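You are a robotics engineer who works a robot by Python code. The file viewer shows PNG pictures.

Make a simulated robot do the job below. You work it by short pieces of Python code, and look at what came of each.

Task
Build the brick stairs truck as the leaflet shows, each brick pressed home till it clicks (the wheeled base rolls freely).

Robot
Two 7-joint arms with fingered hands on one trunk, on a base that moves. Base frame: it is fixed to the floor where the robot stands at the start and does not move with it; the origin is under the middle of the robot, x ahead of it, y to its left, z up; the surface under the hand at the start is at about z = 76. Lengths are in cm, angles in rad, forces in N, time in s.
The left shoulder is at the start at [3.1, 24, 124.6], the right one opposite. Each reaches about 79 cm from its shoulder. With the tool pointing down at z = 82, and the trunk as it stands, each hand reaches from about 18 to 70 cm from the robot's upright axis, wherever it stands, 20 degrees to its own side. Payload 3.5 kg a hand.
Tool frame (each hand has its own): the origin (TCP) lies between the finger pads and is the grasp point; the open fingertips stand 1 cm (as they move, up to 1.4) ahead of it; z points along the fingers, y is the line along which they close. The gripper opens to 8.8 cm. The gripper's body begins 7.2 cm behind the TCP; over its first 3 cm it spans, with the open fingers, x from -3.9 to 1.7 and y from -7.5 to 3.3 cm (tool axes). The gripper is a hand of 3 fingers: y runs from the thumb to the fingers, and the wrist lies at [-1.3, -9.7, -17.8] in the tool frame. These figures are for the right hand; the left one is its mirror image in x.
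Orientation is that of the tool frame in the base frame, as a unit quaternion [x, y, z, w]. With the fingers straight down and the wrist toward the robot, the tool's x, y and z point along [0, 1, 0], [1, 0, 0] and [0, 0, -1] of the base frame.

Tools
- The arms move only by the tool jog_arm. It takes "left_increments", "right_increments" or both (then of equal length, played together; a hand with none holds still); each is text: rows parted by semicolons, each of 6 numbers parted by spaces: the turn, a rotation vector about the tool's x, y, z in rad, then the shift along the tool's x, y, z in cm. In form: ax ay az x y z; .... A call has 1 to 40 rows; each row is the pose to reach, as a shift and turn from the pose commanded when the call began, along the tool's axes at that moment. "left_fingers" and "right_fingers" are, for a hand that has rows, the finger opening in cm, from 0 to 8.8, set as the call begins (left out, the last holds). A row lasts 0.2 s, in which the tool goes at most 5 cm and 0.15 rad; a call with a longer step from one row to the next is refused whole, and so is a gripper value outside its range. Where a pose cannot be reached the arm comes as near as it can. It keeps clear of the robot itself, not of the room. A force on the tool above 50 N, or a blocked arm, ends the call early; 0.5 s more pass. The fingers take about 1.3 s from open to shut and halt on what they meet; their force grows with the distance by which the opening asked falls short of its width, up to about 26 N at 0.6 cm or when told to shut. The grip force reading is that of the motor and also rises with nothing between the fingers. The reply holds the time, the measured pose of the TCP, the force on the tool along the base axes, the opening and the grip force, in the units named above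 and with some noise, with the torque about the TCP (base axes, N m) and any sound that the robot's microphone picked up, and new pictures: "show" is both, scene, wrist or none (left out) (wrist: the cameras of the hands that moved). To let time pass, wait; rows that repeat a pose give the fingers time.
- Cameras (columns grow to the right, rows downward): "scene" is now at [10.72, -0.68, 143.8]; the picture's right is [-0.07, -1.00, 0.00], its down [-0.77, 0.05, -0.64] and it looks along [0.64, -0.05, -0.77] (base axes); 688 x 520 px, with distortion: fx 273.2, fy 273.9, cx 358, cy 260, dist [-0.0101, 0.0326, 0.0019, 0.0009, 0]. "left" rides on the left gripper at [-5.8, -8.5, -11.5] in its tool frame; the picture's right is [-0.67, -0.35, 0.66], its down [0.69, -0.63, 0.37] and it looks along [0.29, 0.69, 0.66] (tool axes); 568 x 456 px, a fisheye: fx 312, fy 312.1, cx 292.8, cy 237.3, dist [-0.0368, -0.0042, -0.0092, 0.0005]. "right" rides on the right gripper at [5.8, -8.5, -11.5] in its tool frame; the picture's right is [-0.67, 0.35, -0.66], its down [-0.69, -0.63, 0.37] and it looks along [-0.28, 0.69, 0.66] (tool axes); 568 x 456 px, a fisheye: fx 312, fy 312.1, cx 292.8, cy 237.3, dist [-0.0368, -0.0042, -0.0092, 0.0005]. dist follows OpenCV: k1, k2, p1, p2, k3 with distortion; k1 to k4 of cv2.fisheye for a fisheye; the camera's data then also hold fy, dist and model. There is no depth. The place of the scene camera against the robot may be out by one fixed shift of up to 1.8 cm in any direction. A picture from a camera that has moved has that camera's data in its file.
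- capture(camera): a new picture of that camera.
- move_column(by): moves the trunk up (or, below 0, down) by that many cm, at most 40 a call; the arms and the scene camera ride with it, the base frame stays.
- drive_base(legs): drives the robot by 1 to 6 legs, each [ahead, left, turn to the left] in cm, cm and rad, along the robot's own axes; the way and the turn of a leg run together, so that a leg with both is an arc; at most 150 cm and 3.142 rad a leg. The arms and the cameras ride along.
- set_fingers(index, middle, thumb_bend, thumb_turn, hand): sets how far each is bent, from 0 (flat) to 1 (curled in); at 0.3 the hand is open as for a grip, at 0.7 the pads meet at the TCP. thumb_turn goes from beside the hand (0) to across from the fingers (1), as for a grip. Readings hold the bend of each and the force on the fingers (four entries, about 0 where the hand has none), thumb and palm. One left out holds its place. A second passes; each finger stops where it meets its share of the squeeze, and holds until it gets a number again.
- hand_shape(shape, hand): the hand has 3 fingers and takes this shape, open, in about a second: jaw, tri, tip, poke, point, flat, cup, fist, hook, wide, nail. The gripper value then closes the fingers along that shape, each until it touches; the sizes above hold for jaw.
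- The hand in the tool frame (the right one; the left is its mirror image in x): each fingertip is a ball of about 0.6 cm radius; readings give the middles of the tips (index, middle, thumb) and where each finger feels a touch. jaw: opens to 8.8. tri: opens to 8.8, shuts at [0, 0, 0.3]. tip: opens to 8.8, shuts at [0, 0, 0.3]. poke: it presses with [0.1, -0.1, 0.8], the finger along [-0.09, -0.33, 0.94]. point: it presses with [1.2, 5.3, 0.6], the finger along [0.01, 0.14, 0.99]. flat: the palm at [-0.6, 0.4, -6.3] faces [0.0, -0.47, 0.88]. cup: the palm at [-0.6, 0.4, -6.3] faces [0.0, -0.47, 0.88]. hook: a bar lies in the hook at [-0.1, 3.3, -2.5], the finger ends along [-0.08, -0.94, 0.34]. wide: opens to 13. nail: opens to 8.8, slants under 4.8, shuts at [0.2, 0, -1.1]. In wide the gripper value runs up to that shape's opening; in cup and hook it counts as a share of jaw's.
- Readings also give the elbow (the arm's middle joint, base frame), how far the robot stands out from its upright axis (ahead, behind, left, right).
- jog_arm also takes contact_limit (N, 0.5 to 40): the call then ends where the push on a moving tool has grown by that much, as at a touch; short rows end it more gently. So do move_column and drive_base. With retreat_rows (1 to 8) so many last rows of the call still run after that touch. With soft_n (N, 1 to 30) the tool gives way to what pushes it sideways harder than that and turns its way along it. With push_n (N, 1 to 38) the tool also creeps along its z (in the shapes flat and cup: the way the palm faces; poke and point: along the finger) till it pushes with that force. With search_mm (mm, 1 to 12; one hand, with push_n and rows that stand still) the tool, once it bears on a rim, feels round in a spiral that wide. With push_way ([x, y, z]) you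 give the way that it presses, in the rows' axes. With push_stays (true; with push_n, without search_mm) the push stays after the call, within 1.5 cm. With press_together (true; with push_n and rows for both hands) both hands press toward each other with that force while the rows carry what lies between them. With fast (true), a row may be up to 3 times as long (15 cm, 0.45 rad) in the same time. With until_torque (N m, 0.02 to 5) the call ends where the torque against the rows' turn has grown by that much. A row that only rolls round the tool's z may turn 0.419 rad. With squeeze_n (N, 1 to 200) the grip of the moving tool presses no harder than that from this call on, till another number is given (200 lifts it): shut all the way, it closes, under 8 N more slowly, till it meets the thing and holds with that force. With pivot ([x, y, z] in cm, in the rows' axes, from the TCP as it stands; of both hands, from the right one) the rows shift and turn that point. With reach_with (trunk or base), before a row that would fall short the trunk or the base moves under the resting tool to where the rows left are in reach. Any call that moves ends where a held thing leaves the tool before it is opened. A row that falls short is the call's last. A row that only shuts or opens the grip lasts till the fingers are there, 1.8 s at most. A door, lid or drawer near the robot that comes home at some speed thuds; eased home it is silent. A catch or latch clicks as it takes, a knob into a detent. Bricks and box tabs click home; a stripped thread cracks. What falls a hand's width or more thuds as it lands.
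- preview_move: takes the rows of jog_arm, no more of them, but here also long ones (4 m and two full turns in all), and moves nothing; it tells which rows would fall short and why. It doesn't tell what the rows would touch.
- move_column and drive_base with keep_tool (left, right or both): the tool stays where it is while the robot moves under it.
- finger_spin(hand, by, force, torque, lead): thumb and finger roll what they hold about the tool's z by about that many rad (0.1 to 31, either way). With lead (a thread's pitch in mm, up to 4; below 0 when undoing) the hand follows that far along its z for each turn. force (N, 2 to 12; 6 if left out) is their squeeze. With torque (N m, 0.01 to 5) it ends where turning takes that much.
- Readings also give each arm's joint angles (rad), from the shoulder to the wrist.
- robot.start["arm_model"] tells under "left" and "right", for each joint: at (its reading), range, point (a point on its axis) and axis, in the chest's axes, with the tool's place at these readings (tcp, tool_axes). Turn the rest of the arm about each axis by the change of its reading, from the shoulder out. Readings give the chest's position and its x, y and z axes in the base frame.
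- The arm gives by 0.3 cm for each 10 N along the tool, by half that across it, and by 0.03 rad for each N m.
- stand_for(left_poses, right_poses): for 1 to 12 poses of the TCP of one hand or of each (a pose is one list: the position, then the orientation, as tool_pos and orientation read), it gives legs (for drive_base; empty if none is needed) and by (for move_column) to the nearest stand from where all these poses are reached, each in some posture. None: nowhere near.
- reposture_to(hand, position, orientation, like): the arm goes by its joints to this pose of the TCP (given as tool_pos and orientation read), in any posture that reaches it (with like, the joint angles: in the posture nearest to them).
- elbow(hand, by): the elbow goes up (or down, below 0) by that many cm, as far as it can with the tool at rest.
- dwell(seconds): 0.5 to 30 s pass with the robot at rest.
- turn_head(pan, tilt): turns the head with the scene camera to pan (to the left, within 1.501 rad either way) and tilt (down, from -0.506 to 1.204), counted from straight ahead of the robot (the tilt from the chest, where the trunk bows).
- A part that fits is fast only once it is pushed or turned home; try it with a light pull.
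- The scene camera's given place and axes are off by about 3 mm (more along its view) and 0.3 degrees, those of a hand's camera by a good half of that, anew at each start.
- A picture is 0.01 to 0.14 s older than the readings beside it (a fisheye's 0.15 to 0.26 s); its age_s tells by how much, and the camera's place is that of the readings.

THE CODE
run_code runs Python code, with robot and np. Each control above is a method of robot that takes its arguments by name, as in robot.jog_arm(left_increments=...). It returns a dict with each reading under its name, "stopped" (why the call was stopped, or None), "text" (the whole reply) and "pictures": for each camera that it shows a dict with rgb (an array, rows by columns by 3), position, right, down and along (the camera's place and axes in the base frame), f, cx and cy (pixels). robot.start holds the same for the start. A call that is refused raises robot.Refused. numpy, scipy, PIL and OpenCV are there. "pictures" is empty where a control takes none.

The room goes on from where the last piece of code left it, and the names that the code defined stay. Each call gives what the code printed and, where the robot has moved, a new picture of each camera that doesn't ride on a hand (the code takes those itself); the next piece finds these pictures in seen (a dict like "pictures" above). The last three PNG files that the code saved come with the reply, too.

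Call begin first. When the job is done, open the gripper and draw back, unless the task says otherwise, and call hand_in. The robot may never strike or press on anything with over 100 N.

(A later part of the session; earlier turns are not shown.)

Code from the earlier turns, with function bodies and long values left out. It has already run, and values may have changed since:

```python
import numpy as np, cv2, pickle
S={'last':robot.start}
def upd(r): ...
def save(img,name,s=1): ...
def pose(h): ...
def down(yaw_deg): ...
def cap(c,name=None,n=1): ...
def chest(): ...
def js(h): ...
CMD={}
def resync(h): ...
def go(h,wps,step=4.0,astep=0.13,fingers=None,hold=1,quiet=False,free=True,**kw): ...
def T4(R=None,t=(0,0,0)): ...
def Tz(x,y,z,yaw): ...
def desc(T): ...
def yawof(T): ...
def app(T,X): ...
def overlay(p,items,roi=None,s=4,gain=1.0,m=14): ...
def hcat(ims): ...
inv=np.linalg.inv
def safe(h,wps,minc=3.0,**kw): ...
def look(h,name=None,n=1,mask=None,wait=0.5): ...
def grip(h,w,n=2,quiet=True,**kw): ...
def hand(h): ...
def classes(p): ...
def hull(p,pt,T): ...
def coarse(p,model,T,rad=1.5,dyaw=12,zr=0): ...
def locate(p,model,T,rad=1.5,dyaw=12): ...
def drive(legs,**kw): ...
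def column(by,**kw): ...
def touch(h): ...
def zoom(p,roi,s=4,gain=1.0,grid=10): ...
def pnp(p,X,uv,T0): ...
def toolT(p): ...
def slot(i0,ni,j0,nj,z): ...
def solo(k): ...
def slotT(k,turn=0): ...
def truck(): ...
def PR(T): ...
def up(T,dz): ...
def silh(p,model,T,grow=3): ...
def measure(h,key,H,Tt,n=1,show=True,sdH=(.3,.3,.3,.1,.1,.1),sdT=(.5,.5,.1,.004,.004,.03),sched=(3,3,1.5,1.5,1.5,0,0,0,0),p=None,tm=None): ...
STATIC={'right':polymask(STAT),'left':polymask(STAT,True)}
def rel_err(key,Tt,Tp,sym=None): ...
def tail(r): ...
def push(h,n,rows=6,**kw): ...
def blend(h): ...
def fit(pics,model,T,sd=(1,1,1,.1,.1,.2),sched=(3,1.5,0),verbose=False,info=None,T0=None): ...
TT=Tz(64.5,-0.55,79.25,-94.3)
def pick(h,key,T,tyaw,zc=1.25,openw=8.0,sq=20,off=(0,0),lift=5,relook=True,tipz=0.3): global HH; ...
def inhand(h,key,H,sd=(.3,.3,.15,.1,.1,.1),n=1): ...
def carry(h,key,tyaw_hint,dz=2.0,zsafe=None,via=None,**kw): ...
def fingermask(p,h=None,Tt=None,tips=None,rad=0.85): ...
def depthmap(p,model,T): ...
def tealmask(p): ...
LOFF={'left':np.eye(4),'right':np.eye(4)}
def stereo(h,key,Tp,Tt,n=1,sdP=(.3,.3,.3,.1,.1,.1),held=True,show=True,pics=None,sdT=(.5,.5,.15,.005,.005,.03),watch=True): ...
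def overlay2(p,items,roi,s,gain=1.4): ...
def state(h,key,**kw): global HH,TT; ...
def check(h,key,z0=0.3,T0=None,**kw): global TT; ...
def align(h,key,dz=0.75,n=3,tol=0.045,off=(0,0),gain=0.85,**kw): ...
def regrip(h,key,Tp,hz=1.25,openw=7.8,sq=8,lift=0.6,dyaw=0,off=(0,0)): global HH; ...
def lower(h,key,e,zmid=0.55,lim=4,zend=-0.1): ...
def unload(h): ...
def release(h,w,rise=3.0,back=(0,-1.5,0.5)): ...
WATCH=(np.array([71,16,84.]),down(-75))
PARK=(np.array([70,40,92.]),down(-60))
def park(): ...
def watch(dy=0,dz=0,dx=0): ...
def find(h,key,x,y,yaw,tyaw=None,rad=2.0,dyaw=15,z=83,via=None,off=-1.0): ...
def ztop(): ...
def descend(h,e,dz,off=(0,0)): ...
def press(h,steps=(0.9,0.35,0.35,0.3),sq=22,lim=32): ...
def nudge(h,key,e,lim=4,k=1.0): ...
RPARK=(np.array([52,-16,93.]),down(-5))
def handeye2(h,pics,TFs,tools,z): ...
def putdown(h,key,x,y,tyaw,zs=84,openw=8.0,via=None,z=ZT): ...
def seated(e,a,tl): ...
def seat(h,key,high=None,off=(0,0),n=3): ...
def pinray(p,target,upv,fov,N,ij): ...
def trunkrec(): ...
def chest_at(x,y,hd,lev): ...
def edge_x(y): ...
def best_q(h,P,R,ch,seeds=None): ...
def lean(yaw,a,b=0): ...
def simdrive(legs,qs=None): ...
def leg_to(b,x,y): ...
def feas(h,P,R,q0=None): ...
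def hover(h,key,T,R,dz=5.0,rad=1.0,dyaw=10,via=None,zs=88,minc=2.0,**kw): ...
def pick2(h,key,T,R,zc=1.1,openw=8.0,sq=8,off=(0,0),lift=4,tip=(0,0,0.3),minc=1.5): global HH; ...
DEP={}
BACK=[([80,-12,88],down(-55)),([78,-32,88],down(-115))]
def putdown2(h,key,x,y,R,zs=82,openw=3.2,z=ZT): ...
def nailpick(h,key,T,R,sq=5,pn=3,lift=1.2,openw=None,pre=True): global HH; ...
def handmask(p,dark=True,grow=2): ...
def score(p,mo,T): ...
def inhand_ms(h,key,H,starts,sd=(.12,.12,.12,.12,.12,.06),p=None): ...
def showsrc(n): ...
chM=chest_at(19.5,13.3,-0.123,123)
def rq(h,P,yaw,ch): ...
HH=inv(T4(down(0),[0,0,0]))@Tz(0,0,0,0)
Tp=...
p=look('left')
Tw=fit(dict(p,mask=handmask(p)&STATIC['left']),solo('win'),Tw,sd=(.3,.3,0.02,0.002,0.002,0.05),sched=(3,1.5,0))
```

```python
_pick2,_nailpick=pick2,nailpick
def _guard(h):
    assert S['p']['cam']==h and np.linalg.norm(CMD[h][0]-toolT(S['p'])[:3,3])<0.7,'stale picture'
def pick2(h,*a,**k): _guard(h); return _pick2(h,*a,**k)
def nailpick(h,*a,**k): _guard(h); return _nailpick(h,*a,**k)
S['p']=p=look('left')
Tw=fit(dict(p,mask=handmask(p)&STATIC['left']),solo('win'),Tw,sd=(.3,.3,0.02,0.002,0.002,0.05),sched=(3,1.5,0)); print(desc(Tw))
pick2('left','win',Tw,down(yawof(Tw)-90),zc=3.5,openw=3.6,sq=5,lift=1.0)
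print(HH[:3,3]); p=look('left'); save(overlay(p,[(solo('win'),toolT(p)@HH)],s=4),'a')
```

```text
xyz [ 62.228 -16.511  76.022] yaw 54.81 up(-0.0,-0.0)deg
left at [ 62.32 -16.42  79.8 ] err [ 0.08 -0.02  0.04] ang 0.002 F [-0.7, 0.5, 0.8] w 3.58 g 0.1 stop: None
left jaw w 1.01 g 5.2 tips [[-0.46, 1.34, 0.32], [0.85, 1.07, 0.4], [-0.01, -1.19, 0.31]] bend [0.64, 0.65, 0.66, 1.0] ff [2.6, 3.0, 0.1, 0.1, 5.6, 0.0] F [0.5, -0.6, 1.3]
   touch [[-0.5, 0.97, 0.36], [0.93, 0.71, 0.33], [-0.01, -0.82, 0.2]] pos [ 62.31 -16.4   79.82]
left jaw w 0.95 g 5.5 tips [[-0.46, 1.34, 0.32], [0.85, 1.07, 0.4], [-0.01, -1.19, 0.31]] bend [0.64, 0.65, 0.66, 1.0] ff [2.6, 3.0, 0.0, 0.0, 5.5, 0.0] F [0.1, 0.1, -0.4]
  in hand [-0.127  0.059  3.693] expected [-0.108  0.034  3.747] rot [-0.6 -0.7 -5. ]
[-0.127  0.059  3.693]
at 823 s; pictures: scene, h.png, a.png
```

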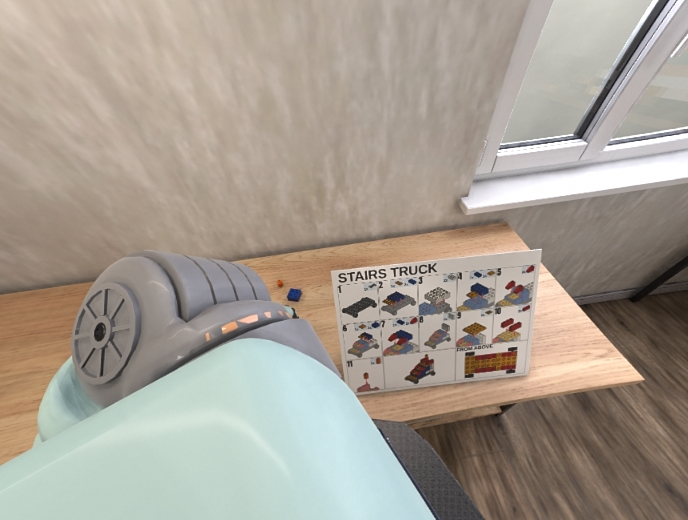

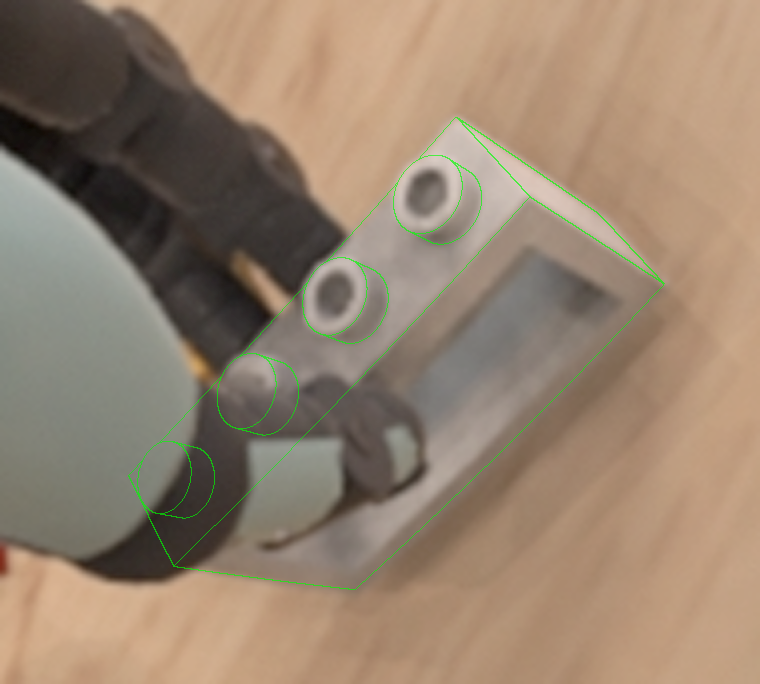

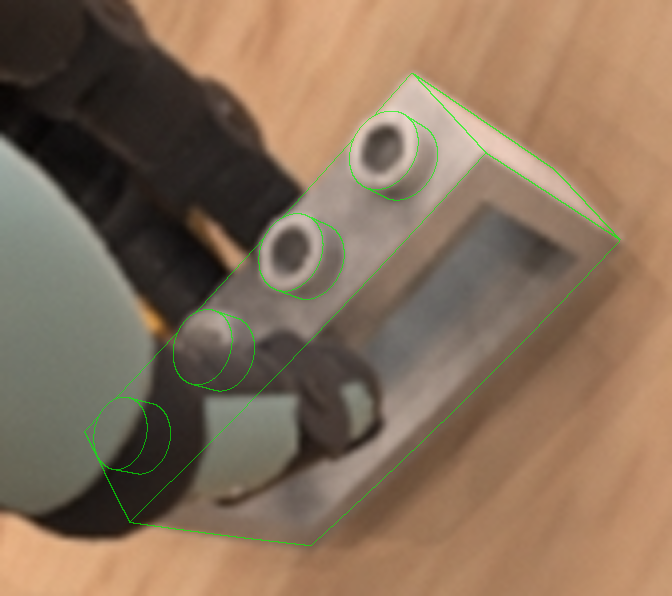

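```python
safe('left',[([60.5,-15.5,81],down(-75)),([58.5,-14.5,80.6],down(-116))],step=1.5,astep=0.1)
r=go('left',([58.5,-14.5,79.3],None),step=0.12,contact_limit=2.0)
grip('left',3.6,n=3)
P0=CMD['left'][0]
go('left',([P0[0],P0[1],84.5],None),step=1.0)
p=look('left')
Tw=fit(dict(p,mask=handmask(p)&STATIC['left']),solo('win'),Tz(58.5,-14.5,76,-22),sd=(.5,.5,0.02,0.002,0.002,0.1),sched=(5,3,3,1.5,0)); print(desc(Tw)); DEP['win']=Tw
save(hcat([p['rgb'],overlay(p,[(solo('win'),Tw)],s=3)]),'a')
print(BACK, RPARK, PARK, WATCH)
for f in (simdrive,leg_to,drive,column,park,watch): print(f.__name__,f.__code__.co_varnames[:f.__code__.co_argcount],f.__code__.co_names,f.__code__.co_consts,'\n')
print({k:v for k,v in S['last'].items() if 'base' in k or 'stand' in k or 'chest' in k})
```

```text
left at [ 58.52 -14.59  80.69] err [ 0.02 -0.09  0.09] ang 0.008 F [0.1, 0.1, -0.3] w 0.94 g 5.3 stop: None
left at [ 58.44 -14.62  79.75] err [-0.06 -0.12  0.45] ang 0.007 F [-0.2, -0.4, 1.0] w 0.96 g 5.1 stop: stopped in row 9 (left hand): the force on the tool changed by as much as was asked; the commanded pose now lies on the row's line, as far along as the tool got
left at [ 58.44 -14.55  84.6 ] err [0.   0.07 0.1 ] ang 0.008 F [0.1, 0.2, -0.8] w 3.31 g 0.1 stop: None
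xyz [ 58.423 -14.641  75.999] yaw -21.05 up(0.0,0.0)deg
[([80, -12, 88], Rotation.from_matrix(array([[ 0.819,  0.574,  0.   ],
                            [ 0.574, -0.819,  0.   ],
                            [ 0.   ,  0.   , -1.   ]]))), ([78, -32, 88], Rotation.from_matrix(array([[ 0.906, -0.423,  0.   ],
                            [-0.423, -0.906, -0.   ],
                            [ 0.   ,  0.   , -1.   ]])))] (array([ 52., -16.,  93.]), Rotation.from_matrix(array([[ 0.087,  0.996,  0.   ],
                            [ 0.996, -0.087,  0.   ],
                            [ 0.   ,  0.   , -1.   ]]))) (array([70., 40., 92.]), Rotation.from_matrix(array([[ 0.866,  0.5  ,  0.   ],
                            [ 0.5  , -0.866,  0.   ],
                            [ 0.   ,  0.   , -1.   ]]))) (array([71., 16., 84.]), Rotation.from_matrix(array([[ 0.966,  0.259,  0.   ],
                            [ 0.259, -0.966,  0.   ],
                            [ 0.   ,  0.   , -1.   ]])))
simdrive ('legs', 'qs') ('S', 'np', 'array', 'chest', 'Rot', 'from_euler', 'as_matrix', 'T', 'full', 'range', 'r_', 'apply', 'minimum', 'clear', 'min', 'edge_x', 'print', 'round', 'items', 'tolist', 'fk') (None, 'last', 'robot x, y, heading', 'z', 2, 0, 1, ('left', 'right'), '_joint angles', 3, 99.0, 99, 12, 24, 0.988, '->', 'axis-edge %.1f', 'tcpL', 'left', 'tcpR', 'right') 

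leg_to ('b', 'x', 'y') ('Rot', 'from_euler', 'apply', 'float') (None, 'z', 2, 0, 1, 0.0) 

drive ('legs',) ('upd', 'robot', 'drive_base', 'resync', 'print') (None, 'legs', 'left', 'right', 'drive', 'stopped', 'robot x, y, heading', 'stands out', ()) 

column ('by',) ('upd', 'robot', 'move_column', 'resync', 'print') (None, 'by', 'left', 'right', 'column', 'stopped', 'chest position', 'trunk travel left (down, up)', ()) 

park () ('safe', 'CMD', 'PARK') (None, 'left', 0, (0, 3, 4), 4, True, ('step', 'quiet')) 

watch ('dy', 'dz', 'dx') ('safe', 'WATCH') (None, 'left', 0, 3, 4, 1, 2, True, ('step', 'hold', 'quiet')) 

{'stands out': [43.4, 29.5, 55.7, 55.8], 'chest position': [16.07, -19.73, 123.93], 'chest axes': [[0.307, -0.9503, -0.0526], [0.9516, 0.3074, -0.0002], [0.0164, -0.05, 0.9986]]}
at 832 s; pictures: scene, a.png
```

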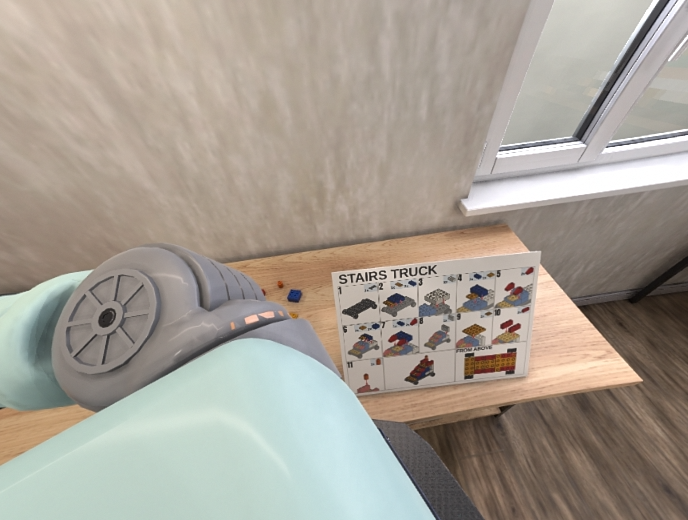

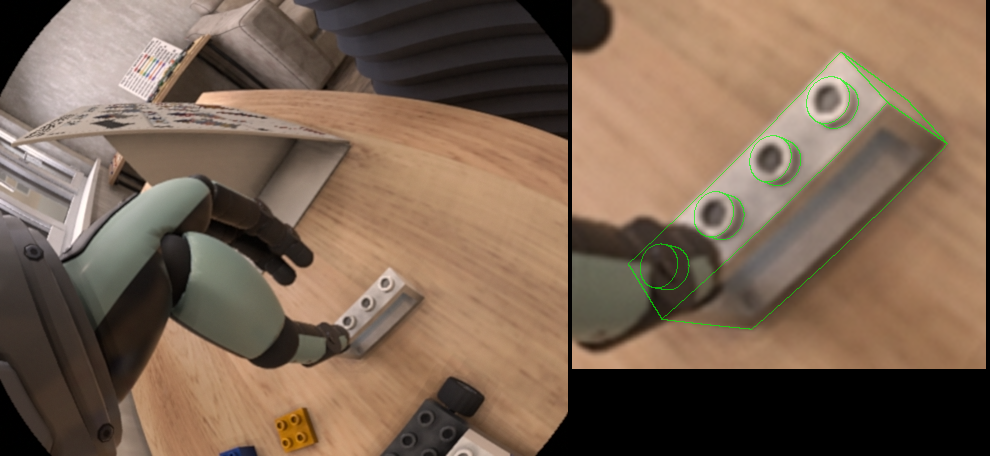

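```python
safe('left',[([62,-12,88],down(-110)),([68,-12,93],down(-75))])
js('left'); js('right')
r=upd(robot.dwell(seconds=0.5))
print({k:v for k,v in r.items() if 'heading' in k}, S.get('base'))
b=np.array(S['last'].get('robot x, y, heading',[16.84,-21.1,-1.263])); print(b)
print(edge_x(13.3),edge_x(-21))
```

```text
left at [ 68.12 -11.96  92.9 ] err [ 0.12  0.04 -0.1 ] ang 0.006 F [0.6, -0.3, 0.0] w 3.31 g 0.0 stop: None
left q [-1.112, 0.51, 0.855, 2.142, 1.892, -1.145, -0.475] elbow [42.97, 13.1, 114.52]
right q [0.182, 0.998, -0.443, 2.365, 0.956, -1.637, 1.405] elbow [-26.84, -44.48, 106.75]
{'robot x, y, heading': [16.84, -21.11, -1.263]} None
[ 16.84  -21.11   -1.263]
44.940129999999996 39.599619999999994
at 835 s; pictures: scene
```

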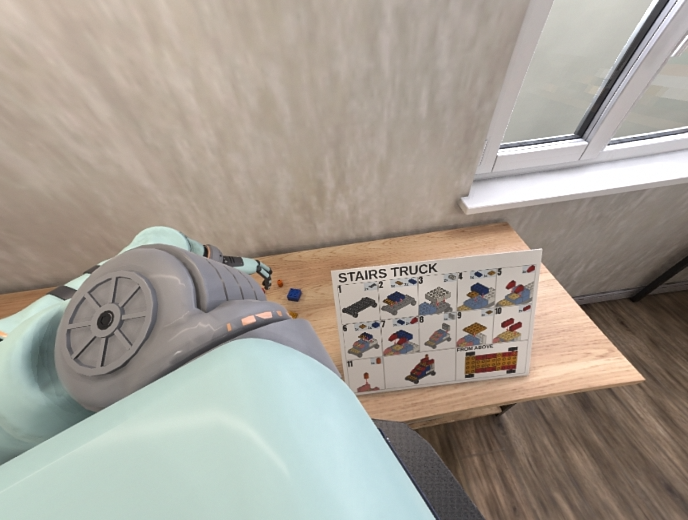

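```python
l1=leg_to(b,12.5,14.2); print(l1)
simdrive([l1,[0,0,1.14],[7,0,0]])
```

```text
[-34.96539702790034, 6.5614564451269395, 0.0]
[-34.97   6.56   0.  ] -> [12.5  14.2  -1.26] {'left': [15.4, 29.2, 23.9], 'right': [33.8, 24.0, 80.4]} axis-edge 23.3 tcpL [64. 23. 93.] tcpR [ -0. -29.  93.]
[0.   0.   1.14] -> [12.5  14.2  -0.12] {'left': [50.3, 29.2, 34.8], 'right': [8.0, 24.0, 43.0]} axis-edge 32.2 tcpL [26. 65. 93.] tcpR [ 46. -15.  93.]
[7 0 0] -> [19.45 13.34 -0.12] {'left': [71.4, 29.2, 68.4], 'right': [8.3, 24.0, 36.0]} axis-edge 25.2 tcpL [33. 64. 93.] tcpR [ 53. -16.  93.]
at 835 s; pictures: none, as the robot has not moved
```

```python
drive([[float(x) for x in l1]],contact_limit=8)
print(pose('left')[0])
drive([[0,0,1.14]],keep_tool='left')
print(pose('left')[0],pose('right')[0]); js('left'); js('right')
```

```text
drive None [12.24, 14.26, -1.265] [43.4, 31.8, 59.5, 55.9]
[63.69 23.17 92.97]
drive None [12.04, 14.41, -0.11] [54.0, 26.3, 47.2, 56.0]
[63.8  23.6  92.89] [ 46.   -14.88  92.96]
left q [0.702, 0.689, -0.527, 1.574, 1.688, -1.461, -0.171] elbow [39.47, 50.87, 106.56]
right q [0.18, 1.0, -0.442, 2.37, 0.956, -1.639, 1.407] elbow [15.55, -34.88, 106.91]
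at 852 s; pictures: scene
```

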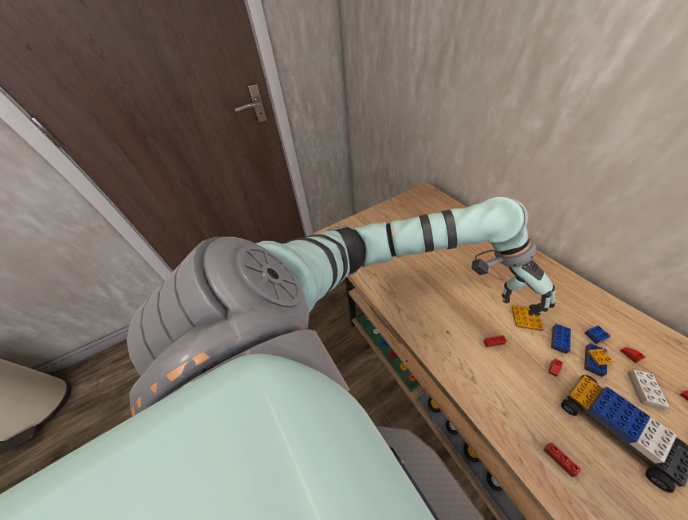

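```python
b=np.array(S['last']['robot x, y, heading'])
l=leg_to(b,20.0,13.3); simdrive([l])
drive([[float(x) for x in l]],contact_limit=8)
r=upd(robot.turn_head(pan=-0.1,tilt=0.85))
resync('left');resync('right')
r=upd(robot.hand_shape(shape='fist',hand='left'))
safe('left',[PARK])
ps=cap('scene'); save(zoom(ps,(200,120,560,360),3,grid=50),'a')
print(chest()[0])
```

```text
[ 8.03 -0.23  0.  ] -> [20.   13.3  -0.11] {'left': [46.0, 24.0, 25.0], 'right': [8.2, 24.1, 35.2]} axis-edge 24.6 tcpL [72. 23. 93.] tcpR [ 54. -16.  93.]
drive None [19.78, 13.24, -0.112] [53.9, 24.6, 47.3, 56.0]
left at [69.79 39.62 91.84] err [-0.21 -0.38 -0.16] ang 0.003 F [0.2, 0.0, -0.3] w 0.0 g 0.1 stop: None
[ 18.67  13.19 123.56]
at 860 s; pictures: scene, a.png
```

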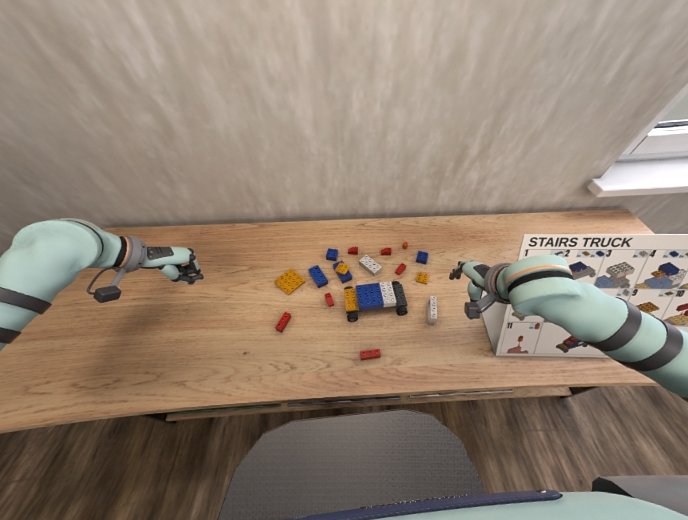

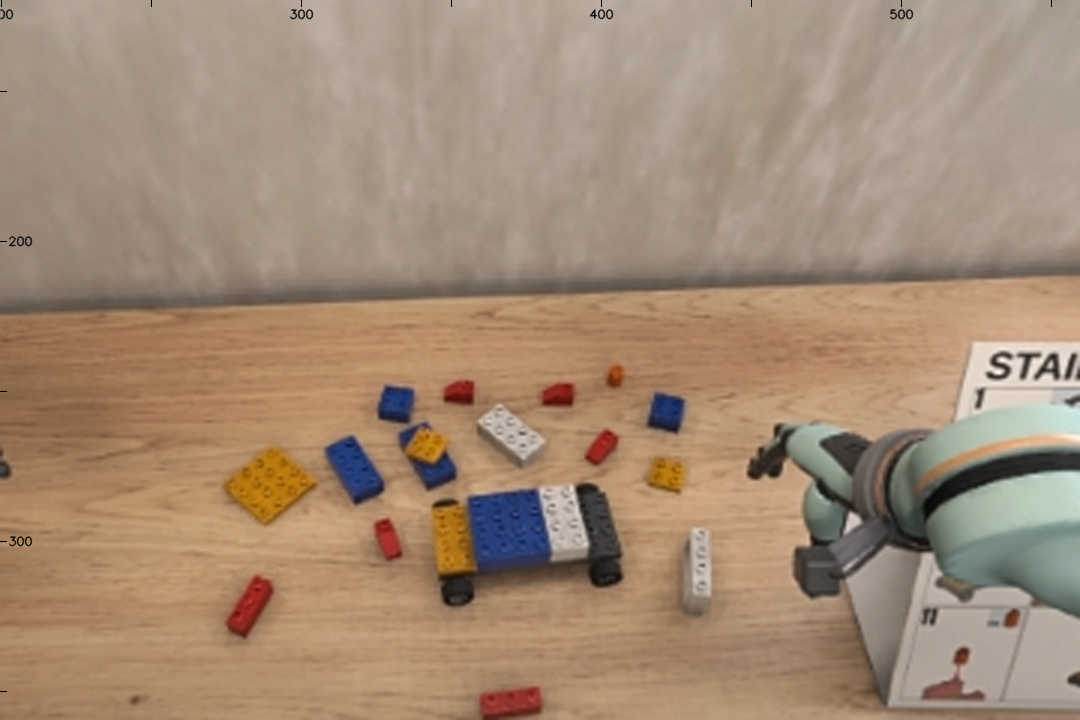

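```python
for n in ['shot','fingermask','tealmask','handmask','upd','resync','blend','truck','solo','slotT']: showsrc(n)
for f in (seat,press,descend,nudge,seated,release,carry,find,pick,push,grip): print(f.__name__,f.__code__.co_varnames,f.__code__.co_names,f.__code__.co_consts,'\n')
```

```text
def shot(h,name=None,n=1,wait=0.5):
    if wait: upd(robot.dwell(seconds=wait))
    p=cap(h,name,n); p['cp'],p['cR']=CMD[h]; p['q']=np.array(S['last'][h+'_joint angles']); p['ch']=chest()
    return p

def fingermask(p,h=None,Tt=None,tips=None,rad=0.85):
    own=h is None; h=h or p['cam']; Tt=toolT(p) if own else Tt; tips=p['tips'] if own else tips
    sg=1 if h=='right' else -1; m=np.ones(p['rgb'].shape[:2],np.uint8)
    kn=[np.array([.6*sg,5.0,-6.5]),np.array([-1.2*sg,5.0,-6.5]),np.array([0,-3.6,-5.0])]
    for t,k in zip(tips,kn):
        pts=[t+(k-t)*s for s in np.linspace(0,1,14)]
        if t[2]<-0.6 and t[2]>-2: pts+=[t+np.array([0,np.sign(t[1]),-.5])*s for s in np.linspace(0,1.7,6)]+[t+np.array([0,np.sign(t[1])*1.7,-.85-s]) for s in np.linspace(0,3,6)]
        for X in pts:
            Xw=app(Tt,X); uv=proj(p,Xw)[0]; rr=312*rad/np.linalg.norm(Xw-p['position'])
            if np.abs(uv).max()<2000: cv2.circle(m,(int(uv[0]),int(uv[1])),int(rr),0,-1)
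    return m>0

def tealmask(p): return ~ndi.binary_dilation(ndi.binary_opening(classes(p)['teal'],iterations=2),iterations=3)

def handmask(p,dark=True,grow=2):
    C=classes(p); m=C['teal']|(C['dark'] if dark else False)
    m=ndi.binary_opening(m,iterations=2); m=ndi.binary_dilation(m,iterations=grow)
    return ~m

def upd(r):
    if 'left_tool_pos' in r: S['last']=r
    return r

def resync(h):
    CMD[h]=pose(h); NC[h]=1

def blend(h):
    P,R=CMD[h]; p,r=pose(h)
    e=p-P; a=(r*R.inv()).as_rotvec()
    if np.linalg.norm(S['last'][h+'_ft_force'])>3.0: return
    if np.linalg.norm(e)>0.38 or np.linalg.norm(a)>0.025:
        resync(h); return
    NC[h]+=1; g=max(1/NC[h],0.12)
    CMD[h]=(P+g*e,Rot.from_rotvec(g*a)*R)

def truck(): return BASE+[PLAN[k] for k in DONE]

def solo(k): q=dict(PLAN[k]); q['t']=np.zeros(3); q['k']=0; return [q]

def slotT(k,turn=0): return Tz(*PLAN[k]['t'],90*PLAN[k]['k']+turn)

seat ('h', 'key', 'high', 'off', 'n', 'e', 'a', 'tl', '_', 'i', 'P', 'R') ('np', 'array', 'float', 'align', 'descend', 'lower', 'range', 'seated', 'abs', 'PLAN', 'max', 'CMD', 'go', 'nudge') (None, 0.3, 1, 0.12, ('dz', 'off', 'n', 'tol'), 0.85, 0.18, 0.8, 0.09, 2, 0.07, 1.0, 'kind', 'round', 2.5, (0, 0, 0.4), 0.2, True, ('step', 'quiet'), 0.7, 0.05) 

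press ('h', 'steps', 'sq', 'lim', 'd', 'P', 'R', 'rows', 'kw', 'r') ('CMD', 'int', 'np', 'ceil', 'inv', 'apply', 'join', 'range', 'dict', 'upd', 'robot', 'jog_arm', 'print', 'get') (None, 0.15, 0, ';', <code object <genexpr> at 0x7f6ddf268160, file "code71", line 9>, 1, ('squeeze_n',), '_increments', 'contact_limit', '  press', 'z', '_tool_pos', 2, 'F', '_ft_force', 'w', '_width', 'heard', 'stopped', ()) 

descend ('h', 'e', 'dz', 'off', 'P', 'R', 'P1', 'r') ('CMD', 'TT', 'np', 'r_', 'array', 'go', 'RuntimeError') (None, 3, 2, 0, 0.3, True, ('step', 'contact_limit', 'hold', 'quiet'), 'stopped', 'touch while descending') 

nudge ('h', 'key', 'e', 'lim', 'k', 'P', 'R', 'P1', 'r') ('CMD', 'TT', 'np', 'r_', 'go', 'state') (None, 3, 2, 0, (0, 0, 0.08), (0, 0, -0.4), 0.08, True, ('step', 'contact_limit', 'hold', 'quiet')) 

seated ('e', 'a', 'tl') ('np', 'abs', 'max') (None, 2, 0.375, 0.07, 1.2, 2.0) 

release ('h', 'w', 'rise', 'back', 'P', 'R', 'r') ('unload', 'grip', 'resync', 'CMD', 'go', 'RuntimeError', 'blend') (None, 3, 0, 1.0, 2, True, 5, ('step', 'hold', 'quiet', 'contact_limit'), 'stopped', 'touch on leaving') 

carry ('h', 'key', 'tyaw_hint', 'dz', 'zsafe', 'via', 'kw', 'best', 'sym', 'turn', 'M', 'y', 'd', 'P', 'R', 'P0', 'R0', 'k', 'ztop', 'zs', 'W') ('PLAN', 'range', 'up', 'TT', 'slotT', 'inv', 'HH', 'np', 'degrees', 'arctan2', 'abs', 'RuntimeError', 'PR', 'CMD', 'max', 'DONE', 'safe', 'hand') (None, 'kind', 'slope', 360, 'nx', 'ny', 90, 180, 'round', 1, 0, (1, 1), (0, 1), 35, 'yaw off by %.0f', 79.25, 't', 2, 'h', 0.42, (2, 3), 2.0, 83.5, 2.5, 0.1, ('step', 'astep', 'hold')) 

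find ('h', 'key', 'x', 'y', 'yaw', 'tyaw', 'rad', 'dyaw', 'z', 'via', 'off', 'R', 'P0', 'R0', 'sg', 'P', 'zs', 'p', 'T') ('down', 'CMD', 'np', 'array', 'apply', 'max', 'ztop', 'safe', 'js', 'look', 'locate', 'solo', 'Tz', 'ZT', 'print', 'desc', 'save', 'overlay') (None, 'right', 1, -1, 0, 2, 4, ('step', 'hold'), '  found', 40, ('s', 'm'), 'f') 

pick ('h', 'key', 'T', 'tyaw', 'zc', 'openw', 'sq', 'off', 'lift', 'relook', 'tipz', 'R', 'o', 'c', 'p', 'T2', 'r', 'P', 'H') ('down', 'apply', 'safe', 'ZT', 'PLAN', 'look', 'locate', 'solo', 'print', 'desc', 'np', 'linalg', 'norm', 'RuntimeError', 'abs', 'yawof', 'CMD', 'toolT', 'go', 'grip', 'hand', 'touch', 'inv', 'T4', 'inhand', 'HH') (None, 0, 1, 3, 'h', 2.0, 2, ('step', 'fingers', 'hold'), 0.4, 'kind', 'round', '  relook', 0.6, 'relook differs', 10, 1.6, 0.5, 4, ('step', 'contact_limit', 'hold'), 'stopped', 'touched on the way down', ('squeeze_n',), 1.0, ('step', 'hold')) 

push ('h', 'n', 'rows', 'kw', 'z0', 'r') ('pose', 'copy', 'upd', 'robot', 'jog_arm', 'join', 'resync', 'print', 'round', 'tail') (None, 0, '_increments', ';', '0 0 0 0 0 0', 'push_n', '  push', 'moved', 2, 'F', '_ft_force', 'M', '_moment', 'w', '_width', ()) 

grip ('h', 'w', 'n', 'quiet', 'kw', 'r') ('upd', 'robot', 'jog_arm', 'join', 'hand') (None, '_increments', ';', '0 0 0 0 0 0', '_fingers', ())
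at 860 s; pictures: none, as the robot has not moved
```

```python
T=find('right','w2',76.5,-2.5,32,tyaw=32,rad=1.2,dyaw=8)
```

```text
right at [76.96 -3.17 83.17] err [-0.07  0.18  0.17] ang 0.004 F [0.8, 0.7, -0.3] w 7.86 g 0.0 stop: None
  clearance now [ 5.6 19.5 15.6]
right q [0.833, 0.417, -0.737, 1.101, 1.14, -0.995, 0.161] elbow [43.0, -20.65, 105.33]
  found xyz [76.771 -2.485 76.015] yaw 31.77 up(-0.0,-0.0)deg
at 863 s; pictures: scene, f.png
```

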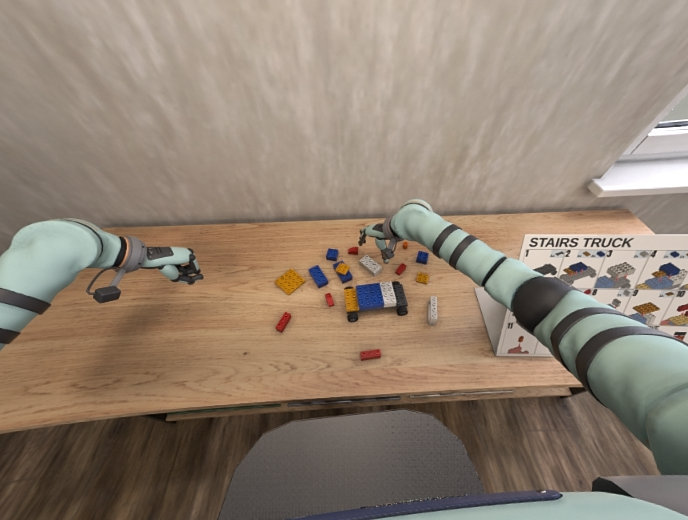

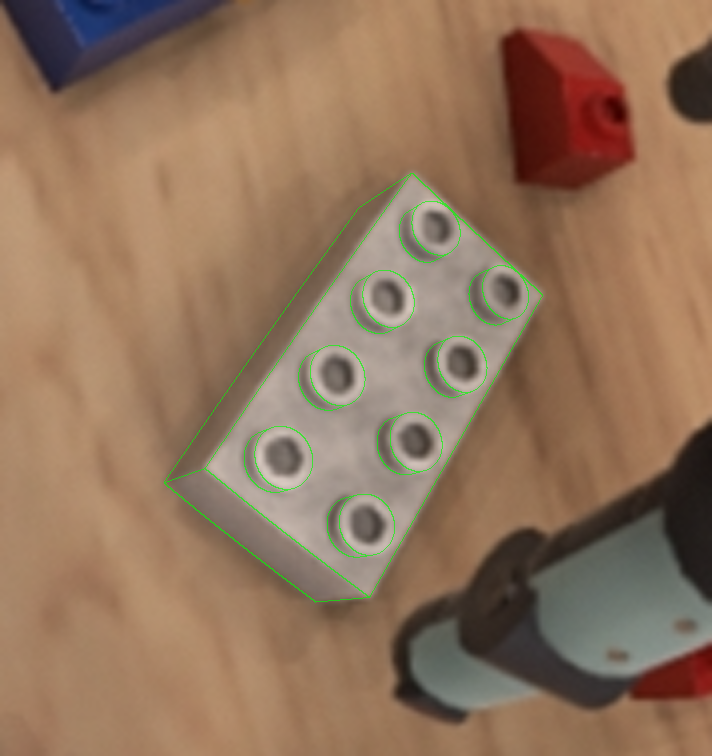

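```python
HH=pick('right','w2',T,yawof(T),zc=1.0,openw=7.7,sq=8,lift=4,relook=False)
TT=T4(None,[0.27,0,0])@TT
carry('right','w2',-5,dz=2.8)
watch(dy=-3)
e=state('right','w2',sdT=(.6,.6,.15,.005,.005,.03))
```

```text
right at [76.85 -2.15 79.95] err [0.08 0.34 0.03] ang 0.005 F [0.8, 0.9, 0.6] w 7.54 g 0.1 stop: None
  clearance now [ 6.3 16.3 15.9]
right at [76.91 -2.62 77.41] err [ 0.14 -0.13  0.11] ang 0.005 F [-0.8, -1.0, 0.5] w 7.54 g 0.0 stop: None
right jaw w 5.97 g 8.1 tips [[0.55, 3.53, 0.35], [-0.87, 3.68, 0.27], [0.02, -3.57, 0.31]] bend [0.43, 0.42, 0.43, 0.99] ff [5.6, 2.4, 0.0, 0.0, 7.9, 0.1] F [-0.6, -0.4, -0.4]
   touch [[0.5, 3.13, 0.3], [-0.92, 3.19, 0.23], [0.06, -3.19, 0.27]] pos [76.91 -2.61 77.42]
right at [76.8  -2.54 81.36] err [-0.01 -0.02  0.03] ang 0.004 F [0.0, 0.1, 0.2] w 5.97 g 8.3 stop: None
right jaw w 5.97 g 8.3 tips [[0.51, 3.49, 0.31], [-0.87, 3.68, 0.27], [0.02, -3.57, 0.31]] bend [0.43, 0.42, 0.43, 0.99] ff [5.6, 2.4, 0.0, 0.0, 7.9, 0.0] F [0.0, 0.1, 0.2]
   touch [[0.53, 3.18, 0.33], [-0.96, 3.2, 0.22], [-0.04, -3.15, 0.28]] pos [76.8  -2.54 81.36]
  in hand [0.185 0.027 1.311] expected [ 0.046 -0.013  1.313] rot [-0.4  0.5 -0.7]
right at [64.13 -7.35 83.18] err [-0.12 -0.08 -0.11] ang 0.008 F [0.3, -0.5, -0.5] w 5.96 g 8.5 stop: None
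right jaw w 5.96 g 8.5 tips [[0.51, 3.49, 0.31], [-0.87, 3.68, 0.27], [0.02, -3.57, 0.31]] bend [0.43, 0.42, 0.43, 0.99] ff [5.6, 2.4, 0.1, 0.0, 7.9, 0.0] F [0.3, -0.5, -0.5]
  now [0.226 0.132 2.693] yaw -0.26 tilt [-0.7  0.2] | H [ 0.17 -0.    1.3 ] | truck [64.55 -0.65 79.18] -94.2 reg [-0.14 -0.05 -0.11] F [-0.25, -0.1, -0.05]
at 875 s; pictures: scene, h.png, m.png
```

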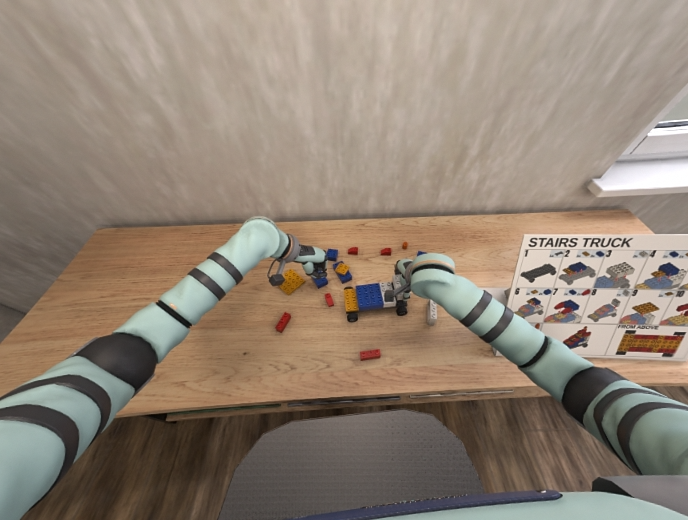

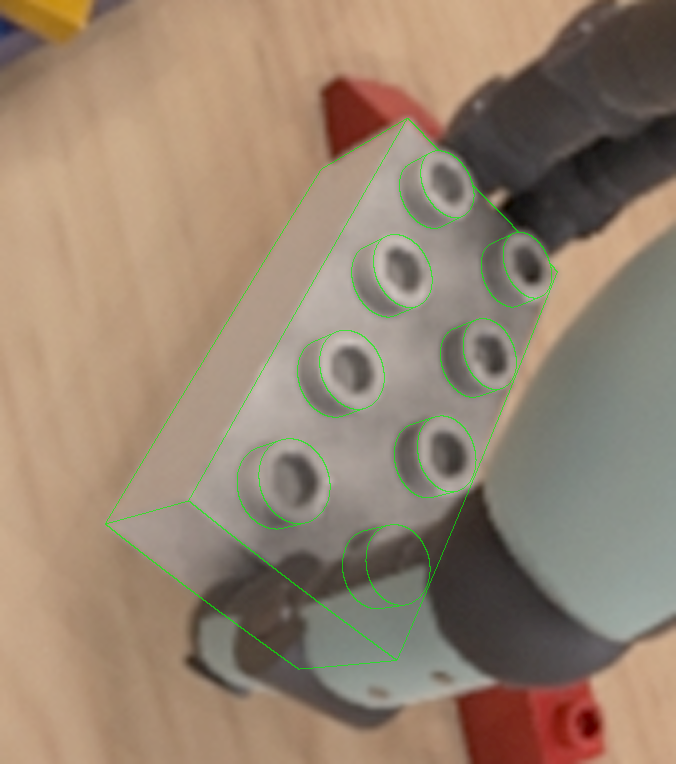

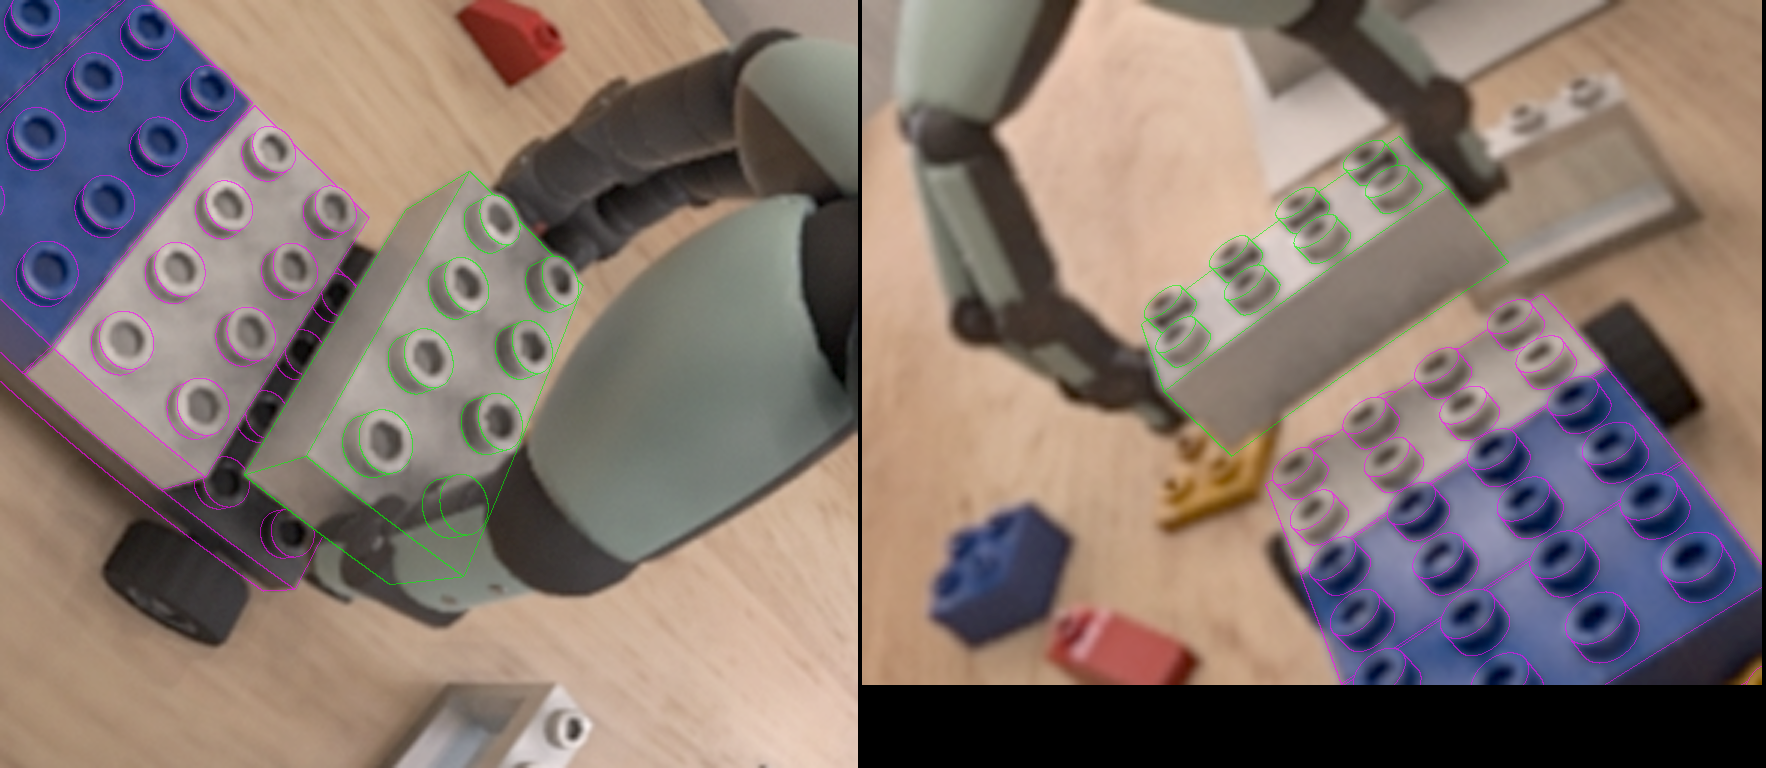

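```python
open('lib12.py','w').write('''
def tips(h):
    r=S['last']
    for k in r:
        if k.startswith(h) and 'tip' in k: return np.array(r[k])
def holddown(n=6,at=(-6.4,0,0.64),yaw=-75,h='left'):
    upd(robot.hand_shape(shape='poke',hand=h))
    R=down(yaw); tp=tips(h)[0]
    X=app(inv(LOFF[h])@TT,np.array(at,float)+[0,0,0.6]).ravel()
    P=X-R.apply(tp); P0=CMD[h][0]
    safe(h,[([P0[0],P0[1],max(P0[2],P[2]+3.5)],None),(P+[0,0,3.5],R),(P+[0,0,1.1],R)],step=2.0,hold=3,quiet=True)
    p=look(h); d=CMD[h][0]-toolT(p)[:3,3]
    r=go(h,(P+d+[0,0,-0.5],R),step=0.15,contact_limit=2.0,quiet=True)
    print('  hold at',(inv(inv(LOFF[h])@TT)@np.r_[pose(h)[0]+R.apply(tp),1])[:3].round(2))
    push(h,n,rows=6,push_stays=True,push_way=[0,0,1])
def letgo(h='left',rise=3.5):
    resync(h); P,R=CMD[h]
    go(h,(P+[0,0,rise],R),step=0.6,quiet=True)
''')
exec(open('lib12.py').read())
print([k for k in S['last'] if k.startswith('left')]); print(tips('left'))
```

```text
['left_tool_pos', 'left_orientation', 'left_ft_force', 'left_mean force', 'left_moment', 'left_width', 'left_gripper_force', 'left_shape', 'left_bend', 'left_finger forces', 'left_fingertips', 'left_joint angles', 'left_elbow']
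[[-0.45 -0.54 -4.84]
 [ 0.82 -0.61 -4.85]
 [-1.67  1.51 -1.62]]
at 875 s; pictures: none, as the robot has not moved
```

```python
holddown(6)
e=state('right','w2')
save(hcat([v['rgb'] for v in S['V']]),'a',1.3)
print(S['last']['left_ft_force'])
```

```text
left at [64.88  6.18 80.95] err [0.09 0.26 0.61] ang 0.002 F [0.5, -0.1, 1.5] w 0.0 g 0.1 stop: stopped in row 10 (left hand): the force on the tool changed by as much as was asked; the commanded pose now lies on the row's line, as far along as the tool got
  hold at [-6.63  0.04  1.37]
  push 6 moved [-0.11 -0.09 -0.28] F [-0.6, 0.3, 6.9] M [-0.04, 0.05, 0.03] w 0.0
   >> stops so far: 1 []
  now [0.611 0.108 2.691] yaw 0.71 tilt [0.1 0.1] | H [ 0.14 -0.01  1.31] | truck [64.56 -0.31 79.18] -94.1 reg [ 0.08 -0.05 -0.03] F [-0.28, 0.32, 0.16]
[-1.3, 0.1, 6.7]
at 885 s; pictures: scene, m.png, a.png
```

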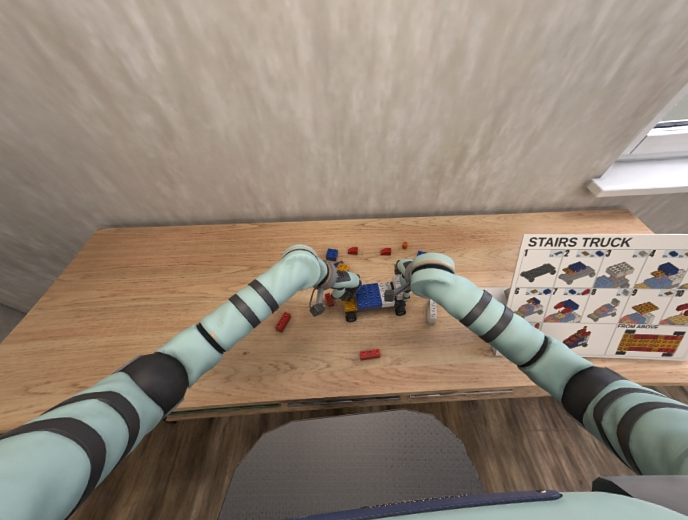

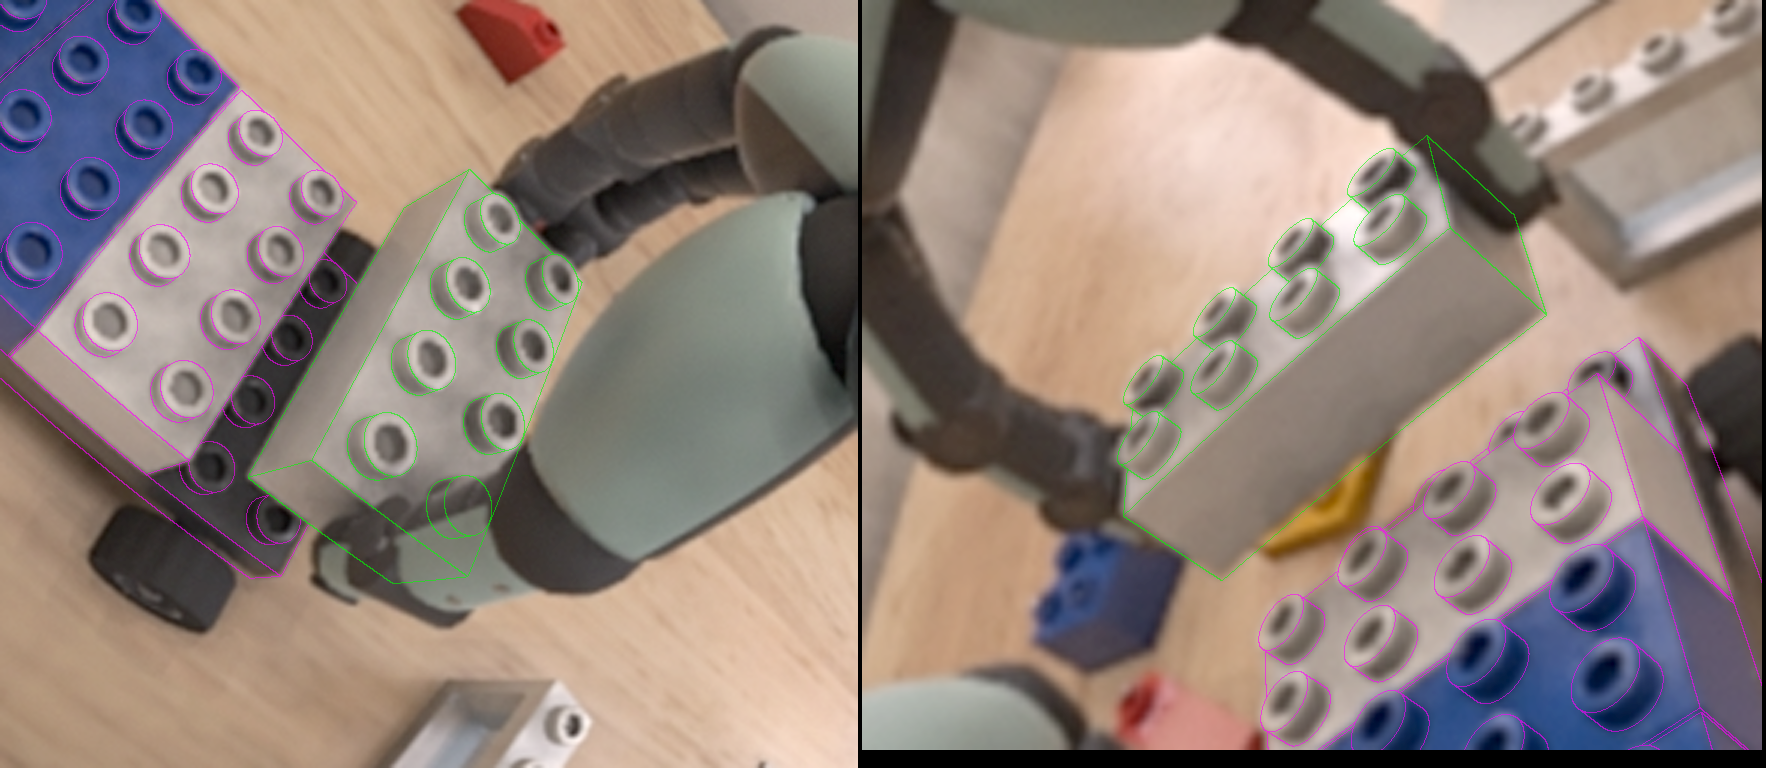

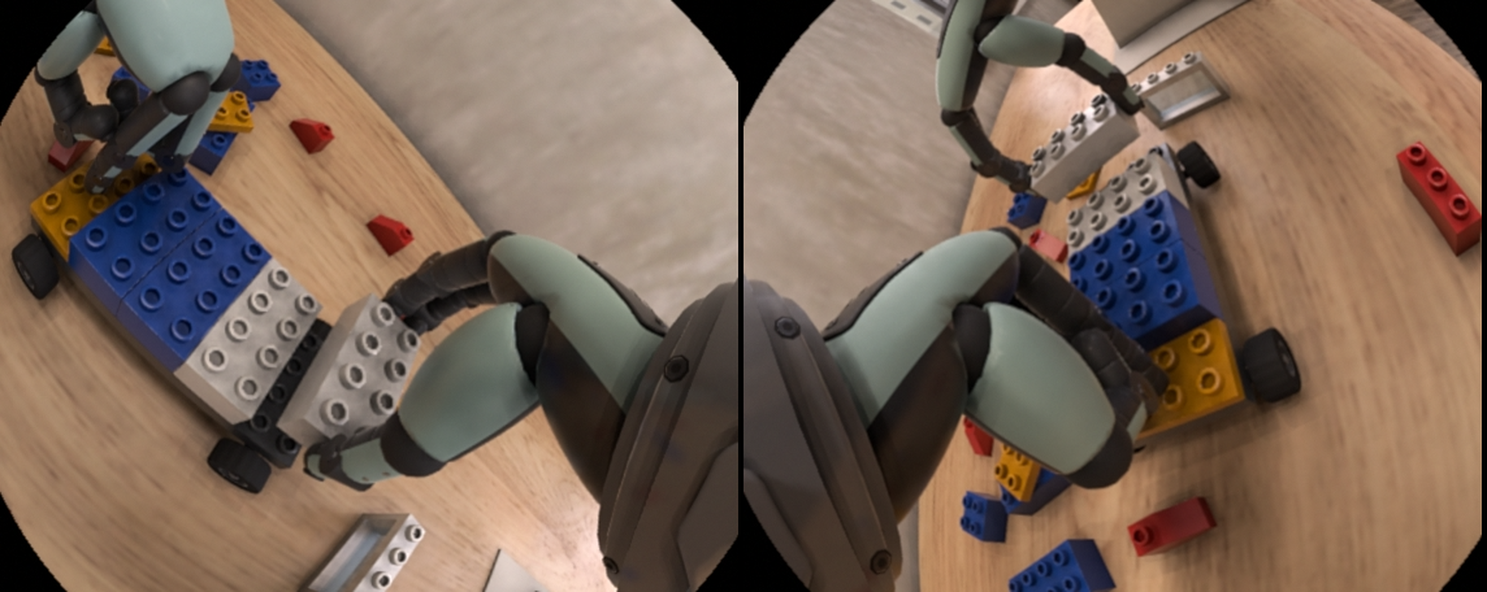

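```python
ok=seat('right','w2',high=2.6,off=(1,0)); print(ok, S['last']['left_ft_force'])
```

```text
now [0.356 0.049 2.72 ] yaw -0.25 tilt [0.2 0.1] | H [ 0.19 -0.02  1.31] | truck [64.6  -0.52 79.15] -94.1 reg [ 0.02  0.02 -0.02] F [-0.09, 0.07, 0.05]
  now [0.013 0.046 0.805] yaw -0.10 tilt [ 0.6 -0. ] | H [ 0.22 -0.01  1.32] | truck [64.6  -0.58 79.24] -94.2 reg [-0.01  0.09 -0.07] F [-0.34, 0.06, -0.22]
  now [ 0.055 -0.009  0.865] yaw -0.15 tilt [0.2 0.1] | H [ 0.22 -0.01  1.32] | truck [64.56 -0.57 79.22] -94.1 reg [ 0.04 -0.    0.02] F [-0.09, -0.08, 0.03]
right at [64.13 -7.19 80.68] err [-0.01 -0.06  0.26] ang 0.005 F [0.7, 1.2, 1.3] w 6.01 g 7.9 stop: stopped in row 11 (right hand): the force on the tool changed by as much as was asked; the commanded pose now lies on the row's line, as far along as the tool got
  now [-0.006  0.002  0.331] yaw 0.09 tilt [0.8 0.1] | H [ 0.21 -0.02  1.3 ] | truck [64.59 -0.6  79.1 ] -94.0 reg [-0.02  0.02  0.12] F [1.0, 0.49, 1.39]
True [-1.2, -1.6, 6.3]
at 893 s; pictures: scene, m.png
```

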